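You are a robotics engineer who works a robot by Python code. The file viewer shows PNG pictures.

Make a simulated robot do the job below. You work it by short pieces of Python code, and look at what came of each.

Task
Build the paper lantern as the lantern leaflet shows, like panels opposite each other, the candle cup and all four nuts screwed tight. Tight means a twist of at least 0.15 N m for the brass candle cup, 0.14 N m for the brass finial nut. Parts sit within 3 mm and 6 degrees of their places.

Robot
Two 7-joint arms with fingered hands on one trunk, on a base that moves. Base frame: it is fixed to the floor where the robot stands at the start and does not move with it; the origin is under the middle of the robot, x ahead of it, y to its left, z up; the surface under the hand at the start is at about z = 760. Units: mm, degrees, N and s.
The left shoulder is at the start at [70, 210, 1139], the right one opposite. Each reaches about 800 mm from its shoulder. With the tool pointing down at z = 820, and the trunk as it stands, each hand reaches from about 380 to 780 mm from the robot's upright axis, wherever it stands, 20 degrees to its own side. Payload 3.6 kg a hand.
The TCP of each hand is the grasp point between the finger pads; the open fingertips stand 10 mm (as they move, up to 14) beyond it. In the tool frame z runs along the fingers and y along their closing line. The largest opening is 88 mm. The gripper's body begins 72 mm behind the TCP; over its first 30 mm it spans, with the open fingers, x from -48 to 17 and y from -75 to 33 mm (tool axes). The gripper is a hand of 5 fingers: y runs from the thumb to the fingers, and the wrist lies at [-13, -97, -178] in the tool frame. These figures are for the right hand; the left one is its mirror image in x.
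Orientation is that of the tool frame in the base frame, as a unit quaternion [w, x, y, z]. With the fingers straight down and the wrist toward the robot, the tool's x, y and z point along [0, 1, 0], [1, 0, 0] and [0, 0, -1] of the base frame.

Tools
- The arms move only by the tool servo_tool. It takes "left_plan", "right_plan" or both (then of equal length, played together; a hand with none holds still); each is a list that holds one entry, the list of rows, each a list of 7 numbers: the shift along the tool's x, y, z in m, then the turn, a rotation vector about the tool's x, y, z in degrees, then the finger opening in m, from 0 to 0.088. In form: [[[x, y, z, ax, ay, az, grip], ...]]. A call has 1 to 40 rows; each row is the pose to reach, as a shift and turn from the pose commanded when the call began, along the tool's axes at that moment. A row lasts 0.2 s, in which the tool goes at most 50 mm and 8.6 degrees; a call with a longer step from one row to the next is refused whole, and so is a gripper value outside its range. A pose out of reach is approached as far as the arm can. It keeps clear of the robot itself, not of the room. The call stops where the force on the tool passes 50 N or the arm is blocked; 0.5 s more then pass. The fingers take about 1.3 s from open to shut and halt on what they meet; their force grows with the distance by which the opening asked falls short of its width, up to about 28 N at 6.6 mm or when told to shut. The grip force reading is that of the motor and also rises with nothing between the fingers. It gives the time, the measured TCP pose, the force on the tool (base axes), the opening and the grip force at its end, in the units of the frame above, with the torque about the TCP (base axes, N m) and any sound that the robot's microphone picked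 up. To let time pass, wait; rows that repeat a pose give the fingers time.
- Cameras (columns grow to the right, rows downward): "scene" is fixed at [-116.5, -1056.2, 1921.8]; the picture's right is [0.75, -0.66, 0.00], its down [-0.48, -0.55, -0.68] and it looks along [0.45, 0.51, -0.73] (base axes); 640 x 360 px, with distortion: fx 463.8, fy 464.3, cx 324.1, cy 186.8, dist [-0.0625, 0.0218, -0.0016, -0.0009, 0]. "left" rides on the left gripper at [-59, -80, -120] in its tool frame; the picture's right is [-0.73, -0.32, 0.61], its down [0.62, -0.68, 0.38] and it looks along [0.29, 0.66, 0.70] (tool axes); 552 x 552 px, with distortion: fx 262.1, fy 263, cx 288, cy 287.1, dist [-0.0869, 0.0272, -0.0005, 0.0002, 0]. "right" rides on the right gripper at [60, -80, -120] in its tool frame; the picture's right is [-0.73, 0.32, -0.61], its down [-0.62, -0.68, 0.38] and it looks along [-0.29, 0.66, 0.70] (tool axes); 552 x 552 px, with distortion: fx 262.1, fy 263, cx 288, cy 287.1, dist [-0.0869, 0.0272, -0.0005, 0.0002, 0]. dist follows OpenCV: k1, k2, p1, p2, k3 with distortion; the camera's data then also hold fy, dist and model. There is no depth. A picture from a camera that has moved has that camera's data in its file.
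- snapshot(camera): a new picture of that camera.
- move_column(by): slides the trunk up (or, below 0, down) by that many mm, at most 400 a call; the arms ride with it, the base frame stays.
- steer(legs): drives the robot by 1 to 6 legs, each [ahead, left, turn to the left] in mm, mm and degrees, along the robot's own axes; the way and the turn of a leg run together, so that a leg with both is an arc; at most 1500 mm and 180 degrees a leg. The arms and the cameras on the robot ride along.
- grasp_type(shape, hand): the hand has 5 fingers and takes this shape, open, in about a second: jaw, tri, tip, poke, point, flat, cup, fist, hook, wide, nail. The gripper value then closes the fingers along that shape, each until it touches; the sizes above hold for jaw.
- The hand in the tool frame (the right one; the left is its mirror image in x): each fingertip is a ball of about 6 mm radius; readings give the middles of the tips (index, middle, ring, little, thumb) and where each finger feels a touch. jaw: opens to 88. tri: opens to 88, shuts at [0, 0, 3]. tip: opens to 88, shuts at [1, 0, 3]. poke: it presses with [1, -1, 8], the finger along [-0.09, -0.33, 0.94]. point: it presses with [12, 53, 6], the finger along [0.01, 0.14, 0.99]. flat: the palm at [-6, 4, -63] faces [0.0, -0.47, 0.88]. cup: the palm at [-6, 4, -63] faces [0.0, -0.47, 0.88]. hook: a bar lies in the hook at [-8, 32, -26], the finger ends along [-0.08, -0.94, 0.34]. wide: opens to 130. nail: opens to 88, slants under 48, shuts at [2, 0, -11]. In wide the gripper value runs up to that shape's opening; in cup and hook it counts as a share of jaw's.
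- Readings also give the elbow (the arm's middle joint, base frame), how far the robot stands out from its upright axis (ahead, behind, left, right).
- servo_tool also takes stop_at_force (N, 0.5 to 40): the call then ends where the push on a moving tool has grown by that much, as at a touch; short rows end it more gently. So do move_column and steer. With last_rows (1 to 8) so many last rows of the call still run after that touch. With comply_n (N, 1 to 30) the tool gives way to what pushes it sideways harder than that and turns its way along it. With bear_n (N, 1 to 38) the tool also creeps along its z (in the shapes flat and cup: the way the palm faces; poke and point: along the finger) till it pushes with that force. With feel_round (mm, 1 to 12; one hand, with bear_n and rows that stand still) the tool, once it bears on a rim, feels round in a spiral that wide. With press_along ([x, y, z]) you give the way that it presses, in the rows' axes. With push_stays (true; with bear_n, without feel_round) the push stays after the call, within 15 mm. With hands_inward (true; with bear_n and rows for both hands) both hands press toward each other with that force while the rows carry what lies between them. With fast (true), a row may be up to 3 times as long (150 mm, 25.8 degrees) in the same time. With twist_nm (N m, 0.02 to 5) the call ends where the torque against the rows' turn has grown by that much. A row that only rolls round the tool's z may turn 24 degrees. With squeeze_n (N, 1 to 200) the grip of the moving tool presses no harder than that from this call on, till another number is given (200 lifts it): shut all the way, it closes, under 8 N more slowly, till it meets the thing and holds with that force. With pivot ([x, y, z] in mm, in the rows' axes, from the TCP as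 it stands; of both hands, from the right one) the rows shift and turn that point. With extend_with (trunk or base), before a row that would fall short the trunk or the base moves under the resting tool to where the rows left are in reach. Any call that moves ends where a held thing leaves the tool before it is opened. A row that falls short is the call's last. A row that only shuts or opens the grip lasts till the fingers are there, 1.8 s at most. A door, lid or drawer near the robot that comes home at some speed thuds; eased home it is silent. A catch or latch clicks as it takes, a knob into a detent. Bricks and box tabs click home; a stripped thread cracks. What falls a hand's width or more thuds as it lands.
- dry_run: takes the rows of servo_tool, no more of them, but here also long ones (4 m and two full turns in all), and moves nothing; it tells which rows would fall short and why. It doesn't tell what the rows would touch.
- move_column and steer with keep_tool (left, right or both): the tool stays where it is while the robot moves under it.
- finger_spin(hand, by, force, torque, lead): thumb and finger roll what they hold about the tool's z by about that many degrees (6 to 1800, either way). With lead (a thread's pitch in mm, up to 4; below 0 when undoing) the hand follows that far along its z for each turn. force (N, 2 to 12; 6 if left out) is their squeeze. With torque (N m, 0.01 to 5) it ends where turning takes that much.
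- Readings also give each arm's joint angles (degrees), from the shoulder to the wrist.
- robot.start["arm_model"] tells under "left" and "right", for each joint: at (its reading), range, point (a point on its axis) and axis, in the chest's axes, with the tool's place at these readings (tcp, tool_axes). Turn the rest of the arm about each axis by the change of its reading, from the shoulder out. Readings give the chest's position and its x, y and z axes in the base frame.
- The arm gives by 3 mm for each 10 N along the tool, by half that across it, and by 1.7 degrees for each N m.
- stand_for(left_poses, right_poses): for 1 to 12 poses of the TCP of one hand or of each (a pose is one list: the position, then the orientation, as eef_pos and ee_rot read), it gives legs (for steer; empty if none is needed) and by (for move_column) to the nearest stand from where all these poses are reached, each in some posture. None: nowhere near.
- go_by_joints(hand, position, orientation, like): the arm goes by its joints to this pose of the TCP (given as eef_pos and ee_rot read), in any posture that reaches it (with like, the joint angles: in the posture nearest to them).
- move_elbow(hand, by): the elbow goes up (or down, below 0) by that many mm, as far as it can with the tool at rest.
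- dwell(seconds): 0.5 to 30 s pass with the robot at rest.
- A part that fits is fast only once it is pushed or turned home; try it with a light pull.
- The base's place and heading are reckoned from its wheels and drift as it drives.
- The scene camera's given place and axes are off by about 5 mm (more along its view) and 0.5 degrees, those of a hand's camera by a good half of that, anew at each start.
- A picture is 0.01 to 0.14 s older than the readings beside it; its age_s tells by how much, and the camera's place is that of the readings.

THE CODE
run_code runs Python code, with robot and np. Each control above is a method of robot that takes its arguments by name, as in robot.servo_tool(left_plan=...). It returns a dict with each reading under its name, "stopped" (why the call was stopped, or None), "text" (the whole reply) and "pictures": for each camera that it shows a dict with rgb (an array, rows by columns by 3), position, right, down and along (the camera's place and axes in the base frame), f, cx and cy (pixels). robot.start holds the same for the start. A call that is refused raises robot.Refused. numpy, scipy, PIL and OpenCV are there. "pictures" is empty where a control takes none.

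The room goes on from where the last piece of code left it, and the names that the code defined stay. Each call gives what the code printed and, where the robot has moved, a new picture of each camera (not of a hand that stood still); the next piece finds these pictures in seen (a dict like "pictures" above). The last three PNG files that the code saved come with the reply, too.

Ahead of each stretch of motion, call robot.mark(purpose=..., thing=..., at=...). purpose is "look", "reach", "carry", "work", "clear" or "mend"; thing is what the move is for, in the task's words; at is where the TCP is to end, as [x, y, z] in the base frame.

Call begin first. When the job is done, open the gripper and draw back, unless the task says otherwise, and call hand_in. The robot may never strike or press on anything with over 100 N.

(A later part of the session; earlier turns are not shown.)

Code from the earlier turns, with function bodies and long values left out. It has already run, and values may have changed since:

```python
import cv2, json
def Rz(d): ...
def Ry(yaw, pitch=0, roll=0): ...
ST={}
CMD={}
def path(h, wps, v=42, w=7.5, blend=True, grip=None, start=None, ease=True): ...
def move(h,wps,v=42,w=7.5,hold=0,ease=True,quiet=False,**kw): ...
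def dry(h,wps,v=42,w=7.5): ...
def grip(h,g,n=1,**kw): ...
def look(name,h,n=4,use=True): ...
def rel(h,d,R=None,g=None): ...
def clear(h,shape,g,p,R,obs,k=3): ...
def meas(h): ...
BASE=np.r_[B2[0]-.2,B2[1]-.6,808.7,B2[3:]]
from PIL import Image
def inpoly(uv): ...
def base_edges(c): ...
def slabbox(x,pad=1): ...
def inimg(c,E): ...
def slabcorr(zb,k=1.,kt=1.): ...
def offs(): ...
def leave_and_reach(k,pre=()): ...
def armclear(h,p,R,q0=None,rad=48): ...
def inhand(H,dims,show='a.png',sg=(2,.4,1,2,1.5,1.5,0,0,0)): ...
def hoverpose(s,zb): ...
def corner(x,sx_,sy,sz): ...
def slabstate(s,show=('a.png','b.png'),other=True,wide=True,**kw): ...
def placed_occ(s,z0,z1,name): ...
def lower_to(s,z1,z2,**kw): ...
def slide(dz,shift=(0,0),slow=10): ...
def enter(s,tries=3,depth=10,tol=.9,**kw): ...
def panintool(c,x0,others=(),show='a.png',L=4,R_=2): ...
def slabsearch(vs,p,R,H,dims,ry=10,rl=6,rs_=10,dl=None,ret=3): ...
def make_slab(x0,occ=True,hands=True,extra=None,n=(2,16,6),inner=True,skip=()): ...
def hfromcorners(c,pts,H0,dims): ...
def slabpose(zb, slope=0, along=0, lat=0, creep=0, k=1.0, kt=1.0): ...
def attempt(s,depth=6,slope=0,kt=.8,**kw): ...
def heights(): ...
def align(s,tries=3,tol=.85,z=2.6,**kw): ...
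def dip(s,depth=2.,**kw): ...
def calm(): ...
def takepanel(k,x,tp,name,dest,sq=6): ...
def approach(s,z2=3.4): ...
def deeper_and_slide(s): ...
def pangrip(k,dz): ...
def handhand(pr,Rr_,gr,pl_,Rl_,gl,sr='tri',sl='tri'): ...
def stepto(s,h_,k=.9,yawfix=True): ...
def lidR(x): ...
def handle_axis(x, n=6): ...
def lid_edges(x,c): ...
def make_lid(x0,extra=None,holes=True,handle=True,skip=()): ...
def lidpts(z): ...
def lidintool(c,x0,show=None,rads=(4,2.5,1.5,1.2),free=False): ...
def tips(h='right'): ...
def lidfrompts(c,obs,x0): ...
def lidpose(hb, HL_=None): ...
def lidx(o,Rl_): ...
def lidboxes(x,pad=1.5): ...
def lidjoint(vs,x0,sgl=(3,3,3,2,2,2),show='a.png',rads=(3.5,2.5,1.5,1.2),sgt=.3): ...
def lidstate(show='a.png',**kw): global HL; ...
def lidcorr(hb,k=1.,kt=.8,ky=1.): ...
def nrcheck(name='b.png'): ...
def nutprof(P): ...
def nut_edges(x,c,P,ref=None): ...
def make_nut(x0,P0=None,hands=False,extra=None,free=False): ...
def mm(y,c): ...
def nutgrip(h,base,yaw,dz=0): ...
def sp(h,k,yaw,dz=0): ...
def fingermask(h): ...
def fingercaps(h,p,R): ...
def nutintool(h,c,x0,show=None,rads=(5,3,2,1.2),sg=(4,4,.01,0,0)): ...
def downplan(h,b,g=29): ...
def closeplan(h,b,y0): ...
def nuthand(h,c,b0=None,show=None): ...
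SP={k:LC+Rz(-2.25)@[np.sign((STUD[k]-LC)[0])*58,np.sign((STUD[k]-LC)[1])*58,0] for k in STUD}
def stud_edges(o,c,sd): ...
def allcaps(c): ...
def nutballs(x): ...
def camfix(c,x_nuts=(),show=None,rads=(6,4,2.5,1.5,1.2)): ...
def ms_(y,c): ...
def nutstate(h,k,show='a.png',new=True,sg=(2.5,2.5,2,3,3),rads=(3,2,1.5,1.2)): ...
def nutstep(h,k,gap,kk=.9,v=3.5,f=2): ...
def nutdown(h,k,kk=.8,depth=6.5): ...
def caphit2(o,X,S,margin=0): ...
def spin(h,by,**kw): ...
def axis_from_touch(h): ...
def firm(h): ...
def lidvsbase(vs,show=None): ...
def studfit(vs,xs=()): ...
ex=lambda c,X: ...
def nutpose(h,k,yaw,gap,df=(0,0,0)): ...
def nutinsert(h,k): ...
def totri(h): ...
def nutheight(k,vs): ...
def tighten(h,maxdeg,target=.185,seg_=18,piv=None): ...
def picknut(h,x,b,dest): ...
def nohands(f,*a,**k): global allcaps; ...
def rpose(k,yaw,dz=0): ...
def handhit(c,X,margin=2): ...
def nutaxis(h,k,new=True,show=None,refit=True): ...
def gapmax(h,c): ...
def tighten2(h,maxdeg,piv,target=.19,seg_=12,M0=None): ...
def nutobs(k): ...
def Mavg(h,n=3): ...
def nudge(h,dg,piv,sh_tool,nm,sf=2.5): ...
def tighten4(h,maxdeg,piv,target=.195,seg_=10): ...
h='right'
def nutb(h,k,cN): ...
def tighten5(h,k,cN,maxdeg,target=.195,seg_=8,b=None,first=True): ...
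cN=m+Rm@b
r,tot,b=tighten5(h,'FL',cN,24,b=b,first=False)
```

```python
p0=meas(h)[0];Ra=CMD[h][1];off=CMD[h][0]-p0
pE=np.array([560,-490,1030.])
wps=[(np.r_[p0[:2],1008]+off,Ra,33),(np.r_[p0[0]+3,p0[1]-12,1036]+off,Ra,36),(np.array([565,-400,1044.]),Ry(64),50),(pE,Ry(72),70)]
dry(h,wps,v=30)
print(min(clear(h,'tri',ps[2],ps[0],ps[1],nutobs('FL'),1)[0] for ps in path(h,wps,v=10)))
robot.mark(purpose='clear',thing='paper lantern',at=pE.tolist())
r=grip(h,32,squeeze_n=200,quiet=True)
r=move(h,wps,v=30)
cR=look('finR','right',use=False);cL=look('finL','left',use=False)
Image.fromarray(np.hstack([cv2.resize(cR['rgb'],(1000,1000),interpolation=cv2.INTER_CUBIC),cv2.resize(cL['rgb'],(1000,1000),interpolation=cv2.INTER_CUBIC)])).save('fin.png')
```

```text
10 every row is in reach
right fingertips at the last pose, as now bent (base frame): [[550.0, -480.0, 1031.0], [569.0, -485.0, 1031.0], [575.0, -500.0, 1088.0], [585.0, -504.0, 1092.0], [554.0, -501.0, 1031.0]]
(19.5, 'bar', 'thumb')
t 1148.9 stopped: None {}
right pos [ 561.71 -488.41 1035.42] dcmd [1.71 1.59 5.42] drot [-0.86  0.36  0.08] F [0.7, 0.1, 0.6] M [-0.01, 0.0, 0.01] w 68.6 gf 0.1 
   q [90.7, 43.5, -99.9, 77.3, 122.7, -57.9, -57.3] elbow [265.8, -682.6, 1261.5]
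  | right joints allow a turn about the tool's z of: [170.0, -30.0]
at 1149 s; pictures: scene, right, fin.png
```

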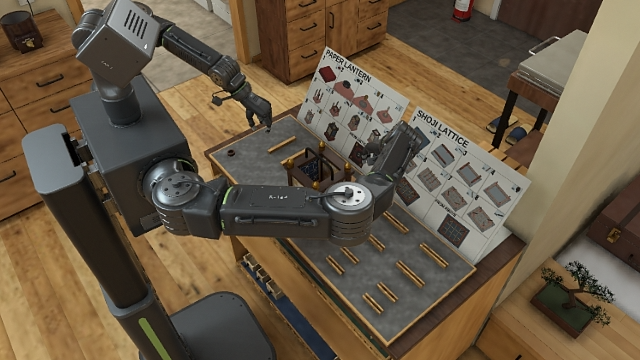

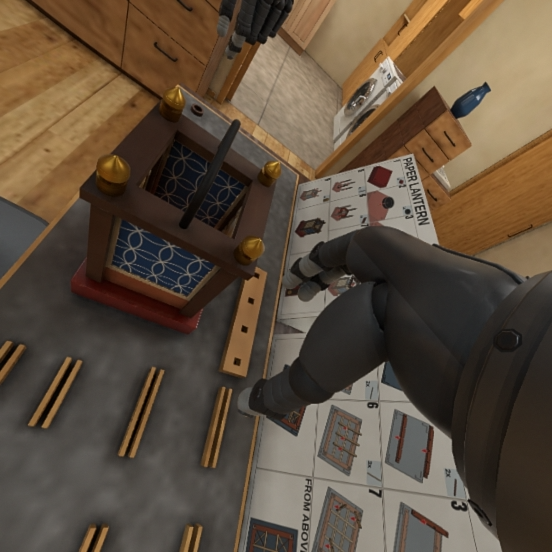

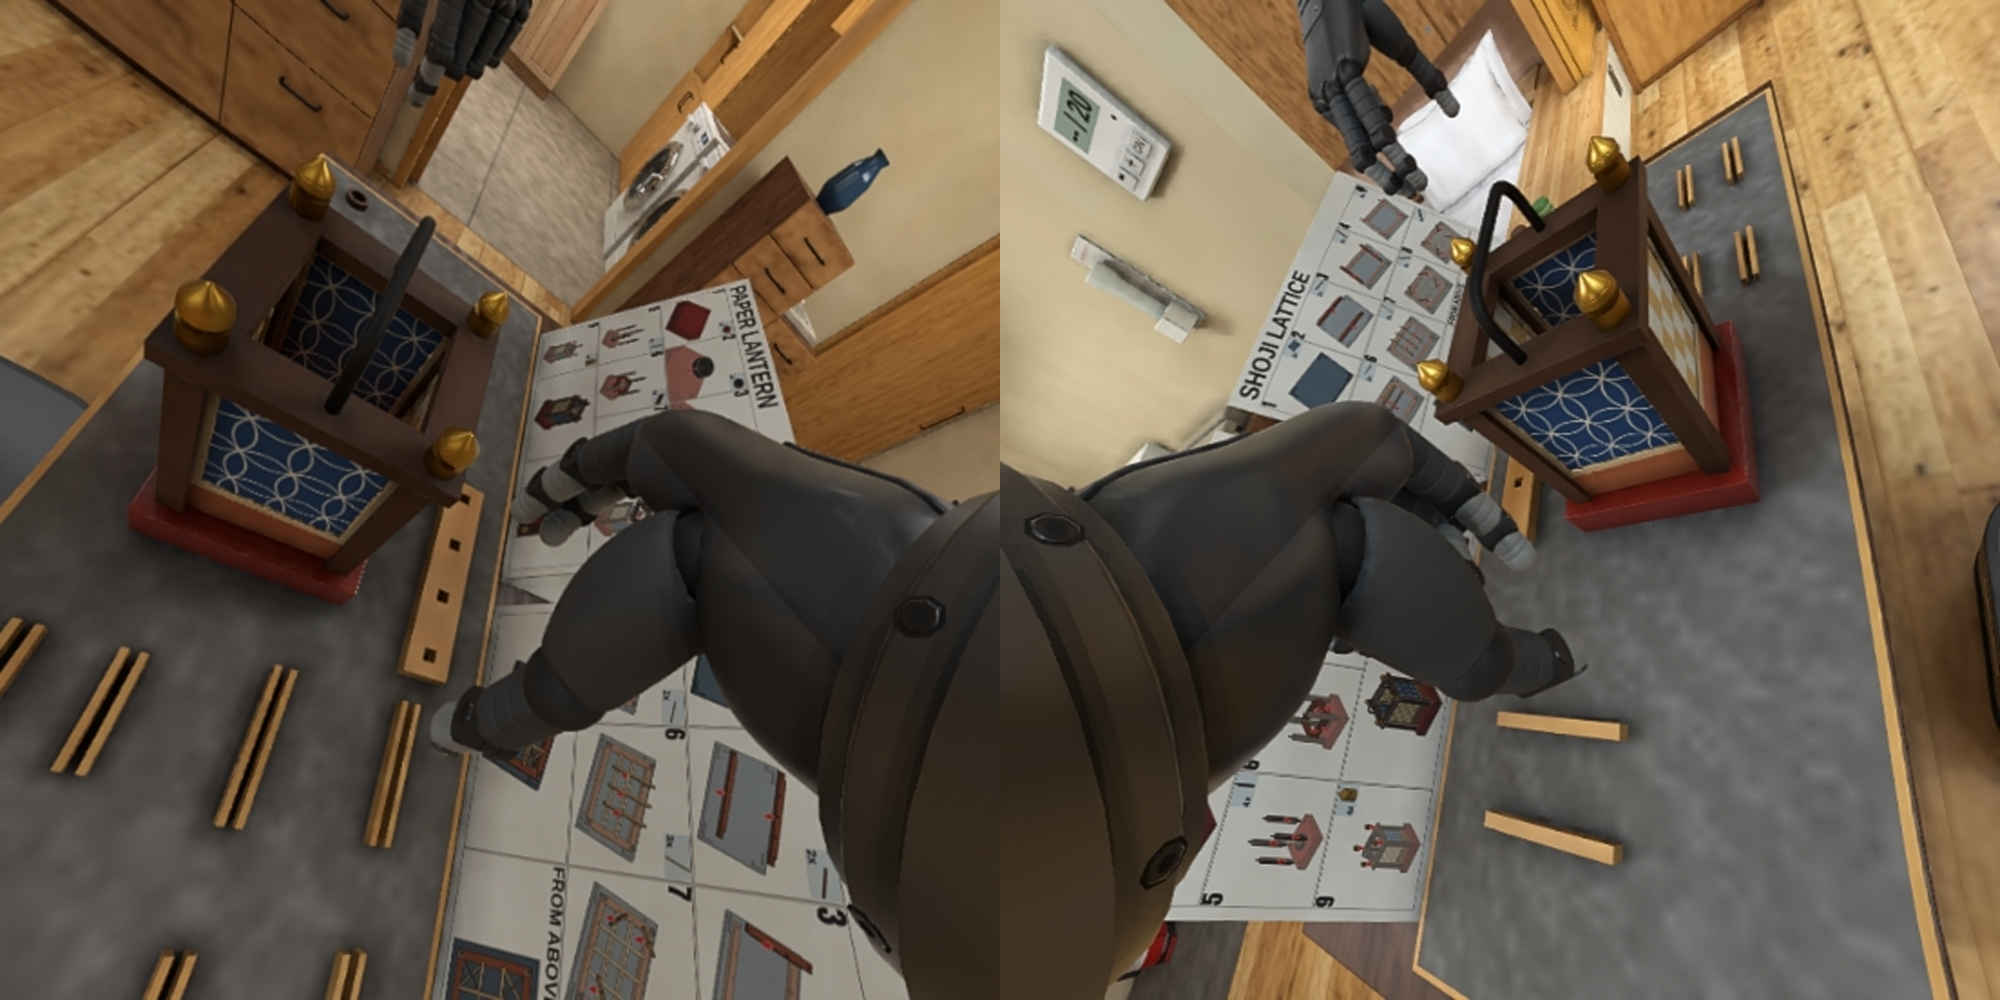

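```python
lidvsbase([cL,cR],show='lid.png')
vs=[camfix(c) for c in (cL,cR)];print([c['dfix'].round(1) for c in vs])
for k in SP: print(k,nutheight(k,vs))
a=Image.fromarray(cR['rgb']).crop((50,70,300,350)).resize((1000,1120),Image.BICUBIC)
b2=Image.fromarray(cL['rgb']).crop((200,50,450,330)).resize((1000,1120),Image.BICUBIC)
im=np.hstack([np.array(a),np.array(b2)]).astype(float)/255
Image.fromarray((im**.7*255).astype(np.uint8)).save('fin.png')
```

```text
lid vs base [ 0.57  0.   -0.55] tilt [0.03 0.01] yaw 0.07 tops [-1.   0.2 -0.1  0.1 -0.5  0.3 -0.1  0.7] cam [-0.8 -2.2  1.  -0.2 -0.   0.1 -0.2 -1.1  2.6 -0.  -0.   0. ]
[array([-0.9, -1.3,  1.1,  0.1,  0.3,  0.2]), array([ 0.3, -1.1,  2.1,  0. , -0.1,  0. ])]
NL [-0.58 -0.02  0.37 -0.06  0.58]
NR [-0.32 -0.19  0.16 -0.44 -0.45]
FL [-0.98 -0.3   0.56 -0.08 -0.29]
FR [-0.5  -0.22  0.58  0.22 -0.58]
at 1149 s; pictures: lid.png, fin.png
```

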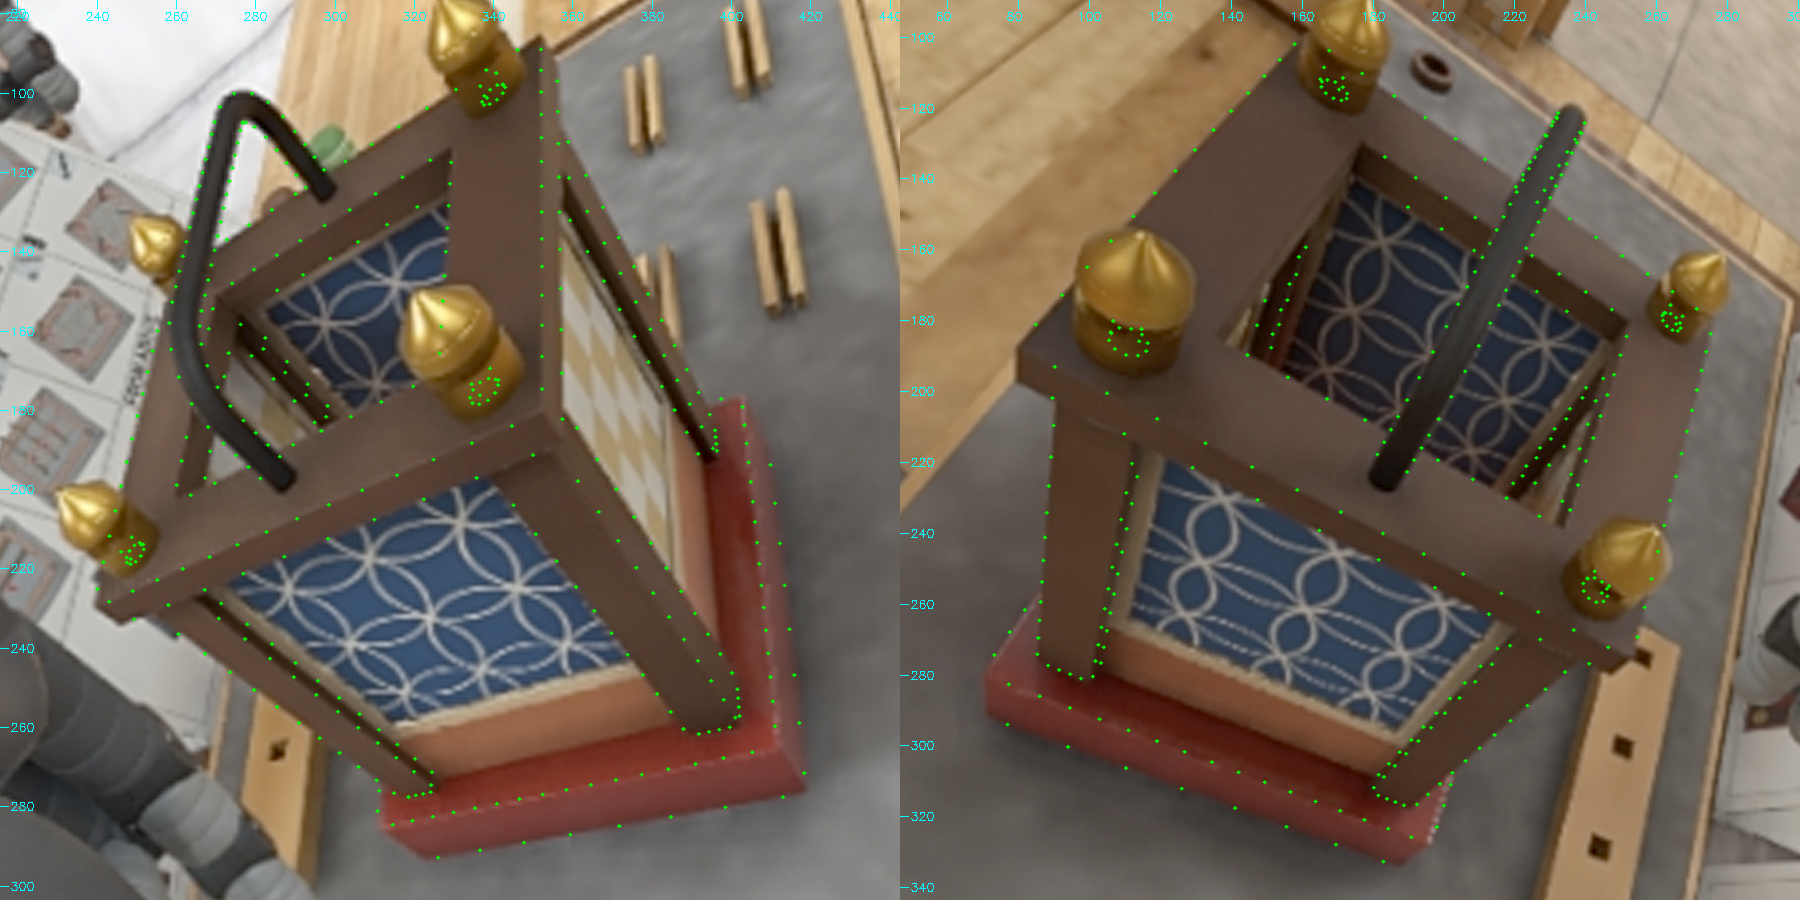

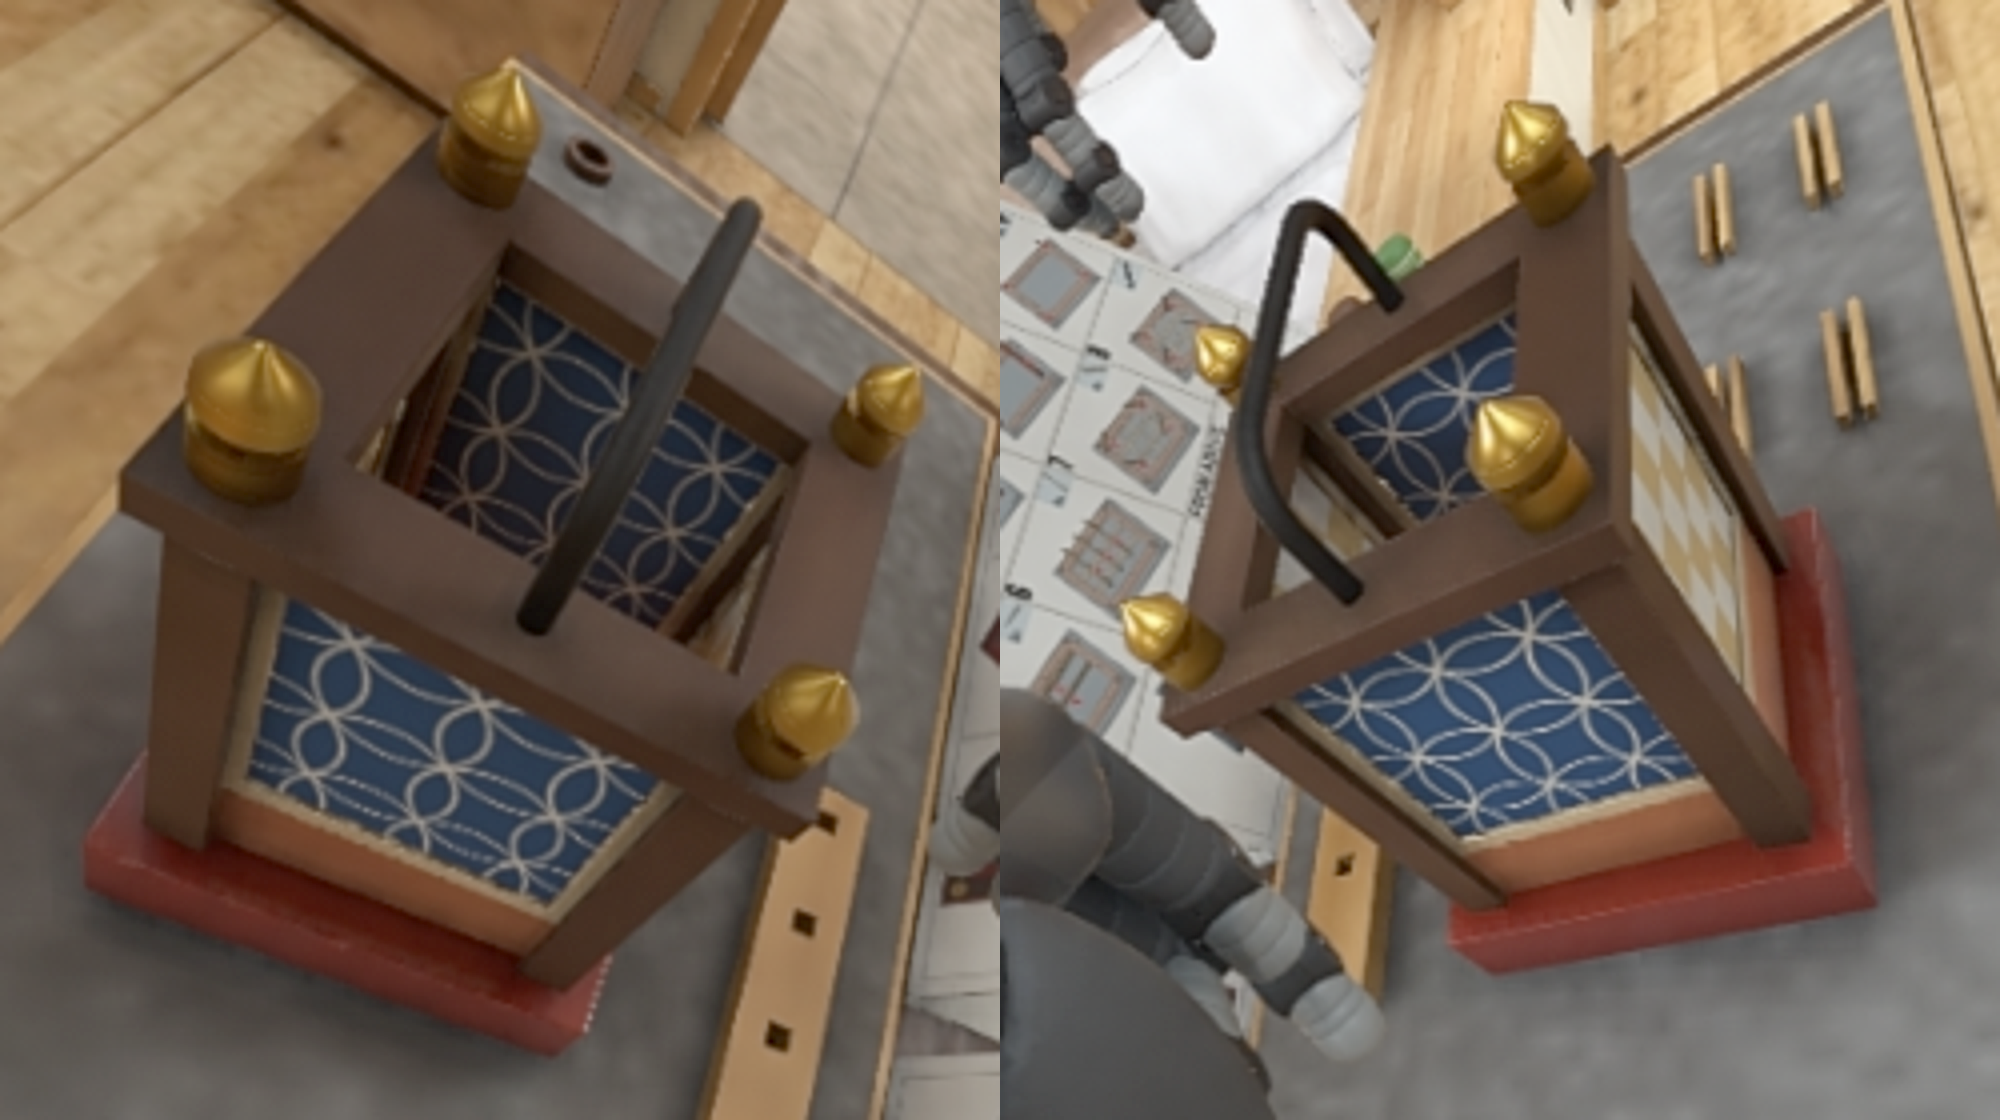

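```python
obs={**nutobs('none'),'lid':(np.r_[BASE[:2],890.],np.array([76,76,81.]),Rz(BASE[3]))}
print(clear('right','tri',70,*meas('right'),obs,2),clear('left','tip',28,*meas('left'),obs,2))
print(ST['right_width'],ST['left_width'],ST['right_wrist_force'],ST['left_wrist_force'])
```

```text
[(41.1, 'nFR', 'f0'), (60.2, 'lid', 'f0')] [(102.0, 'nNL', 'f0'), (108.0, 'lid', 'f0')]
68.6 25.5 [0.7, 0.1, 0.6] [-0.1, 0.1, -0.1]
at 1149 s; pictures: none, as the robot has not moved
```

```python
wp=[rel('right',[-25,-65,30],g=80)]
dry('right',wp,v=30)
robot.mark(purpose='clear',thing='paper lantern',at=wp[0][0].round(0).tolist())
r=move('right',wp,v=25)
print(clear('right','tri',80,*meas('right'),obs,2))
```

```text
4 every row is in reach
right fingertips at the last pose, as now bent (base frame): [[536.0, -514.0, 1060.0], [551.0, -518.0, 1060.0], [550.0, -566.0, 1111.0], [558.0, -570.0, 1116.0], [519.0, -595.0, 1063.0]]
t 1150.4 stopped: None {}
right pos [ 533.17 -553.78 1063.31] dcmd [-1.83  1.22  3.31] drot [-0.67  0.1   0.2 ] F [-0.4, -0.3, -0.3] M [-0.02, -0.02, 0.03] w 78.2 gf 0.1 
   q [92.5, 53.0, -97.5, 80.0, 123.9, -64.6, -61.8] elbow [225.8, -717.1, 1269.0]
  | right joints allow a turn about the tool's z of: [170.0, -30.0]
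[(106.9, 'nFR', 'f0'), (115.8, 'legR', 'f0')]
at 1150 s; pictures: scene, right
```

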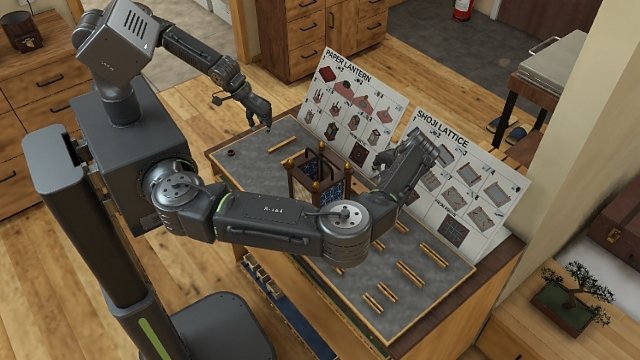

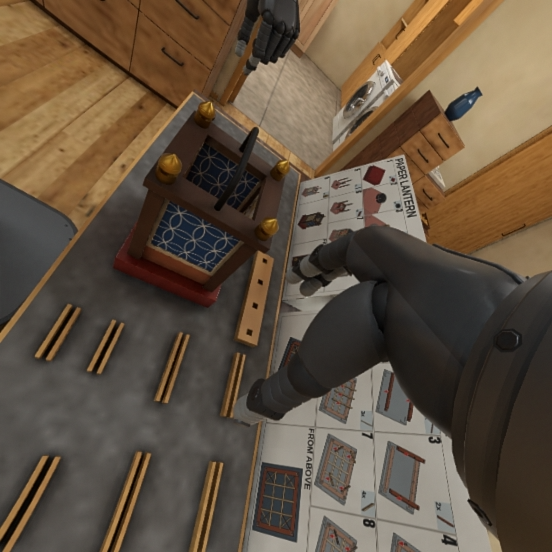

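Request:
hand_in()

```text
Handed in.
```

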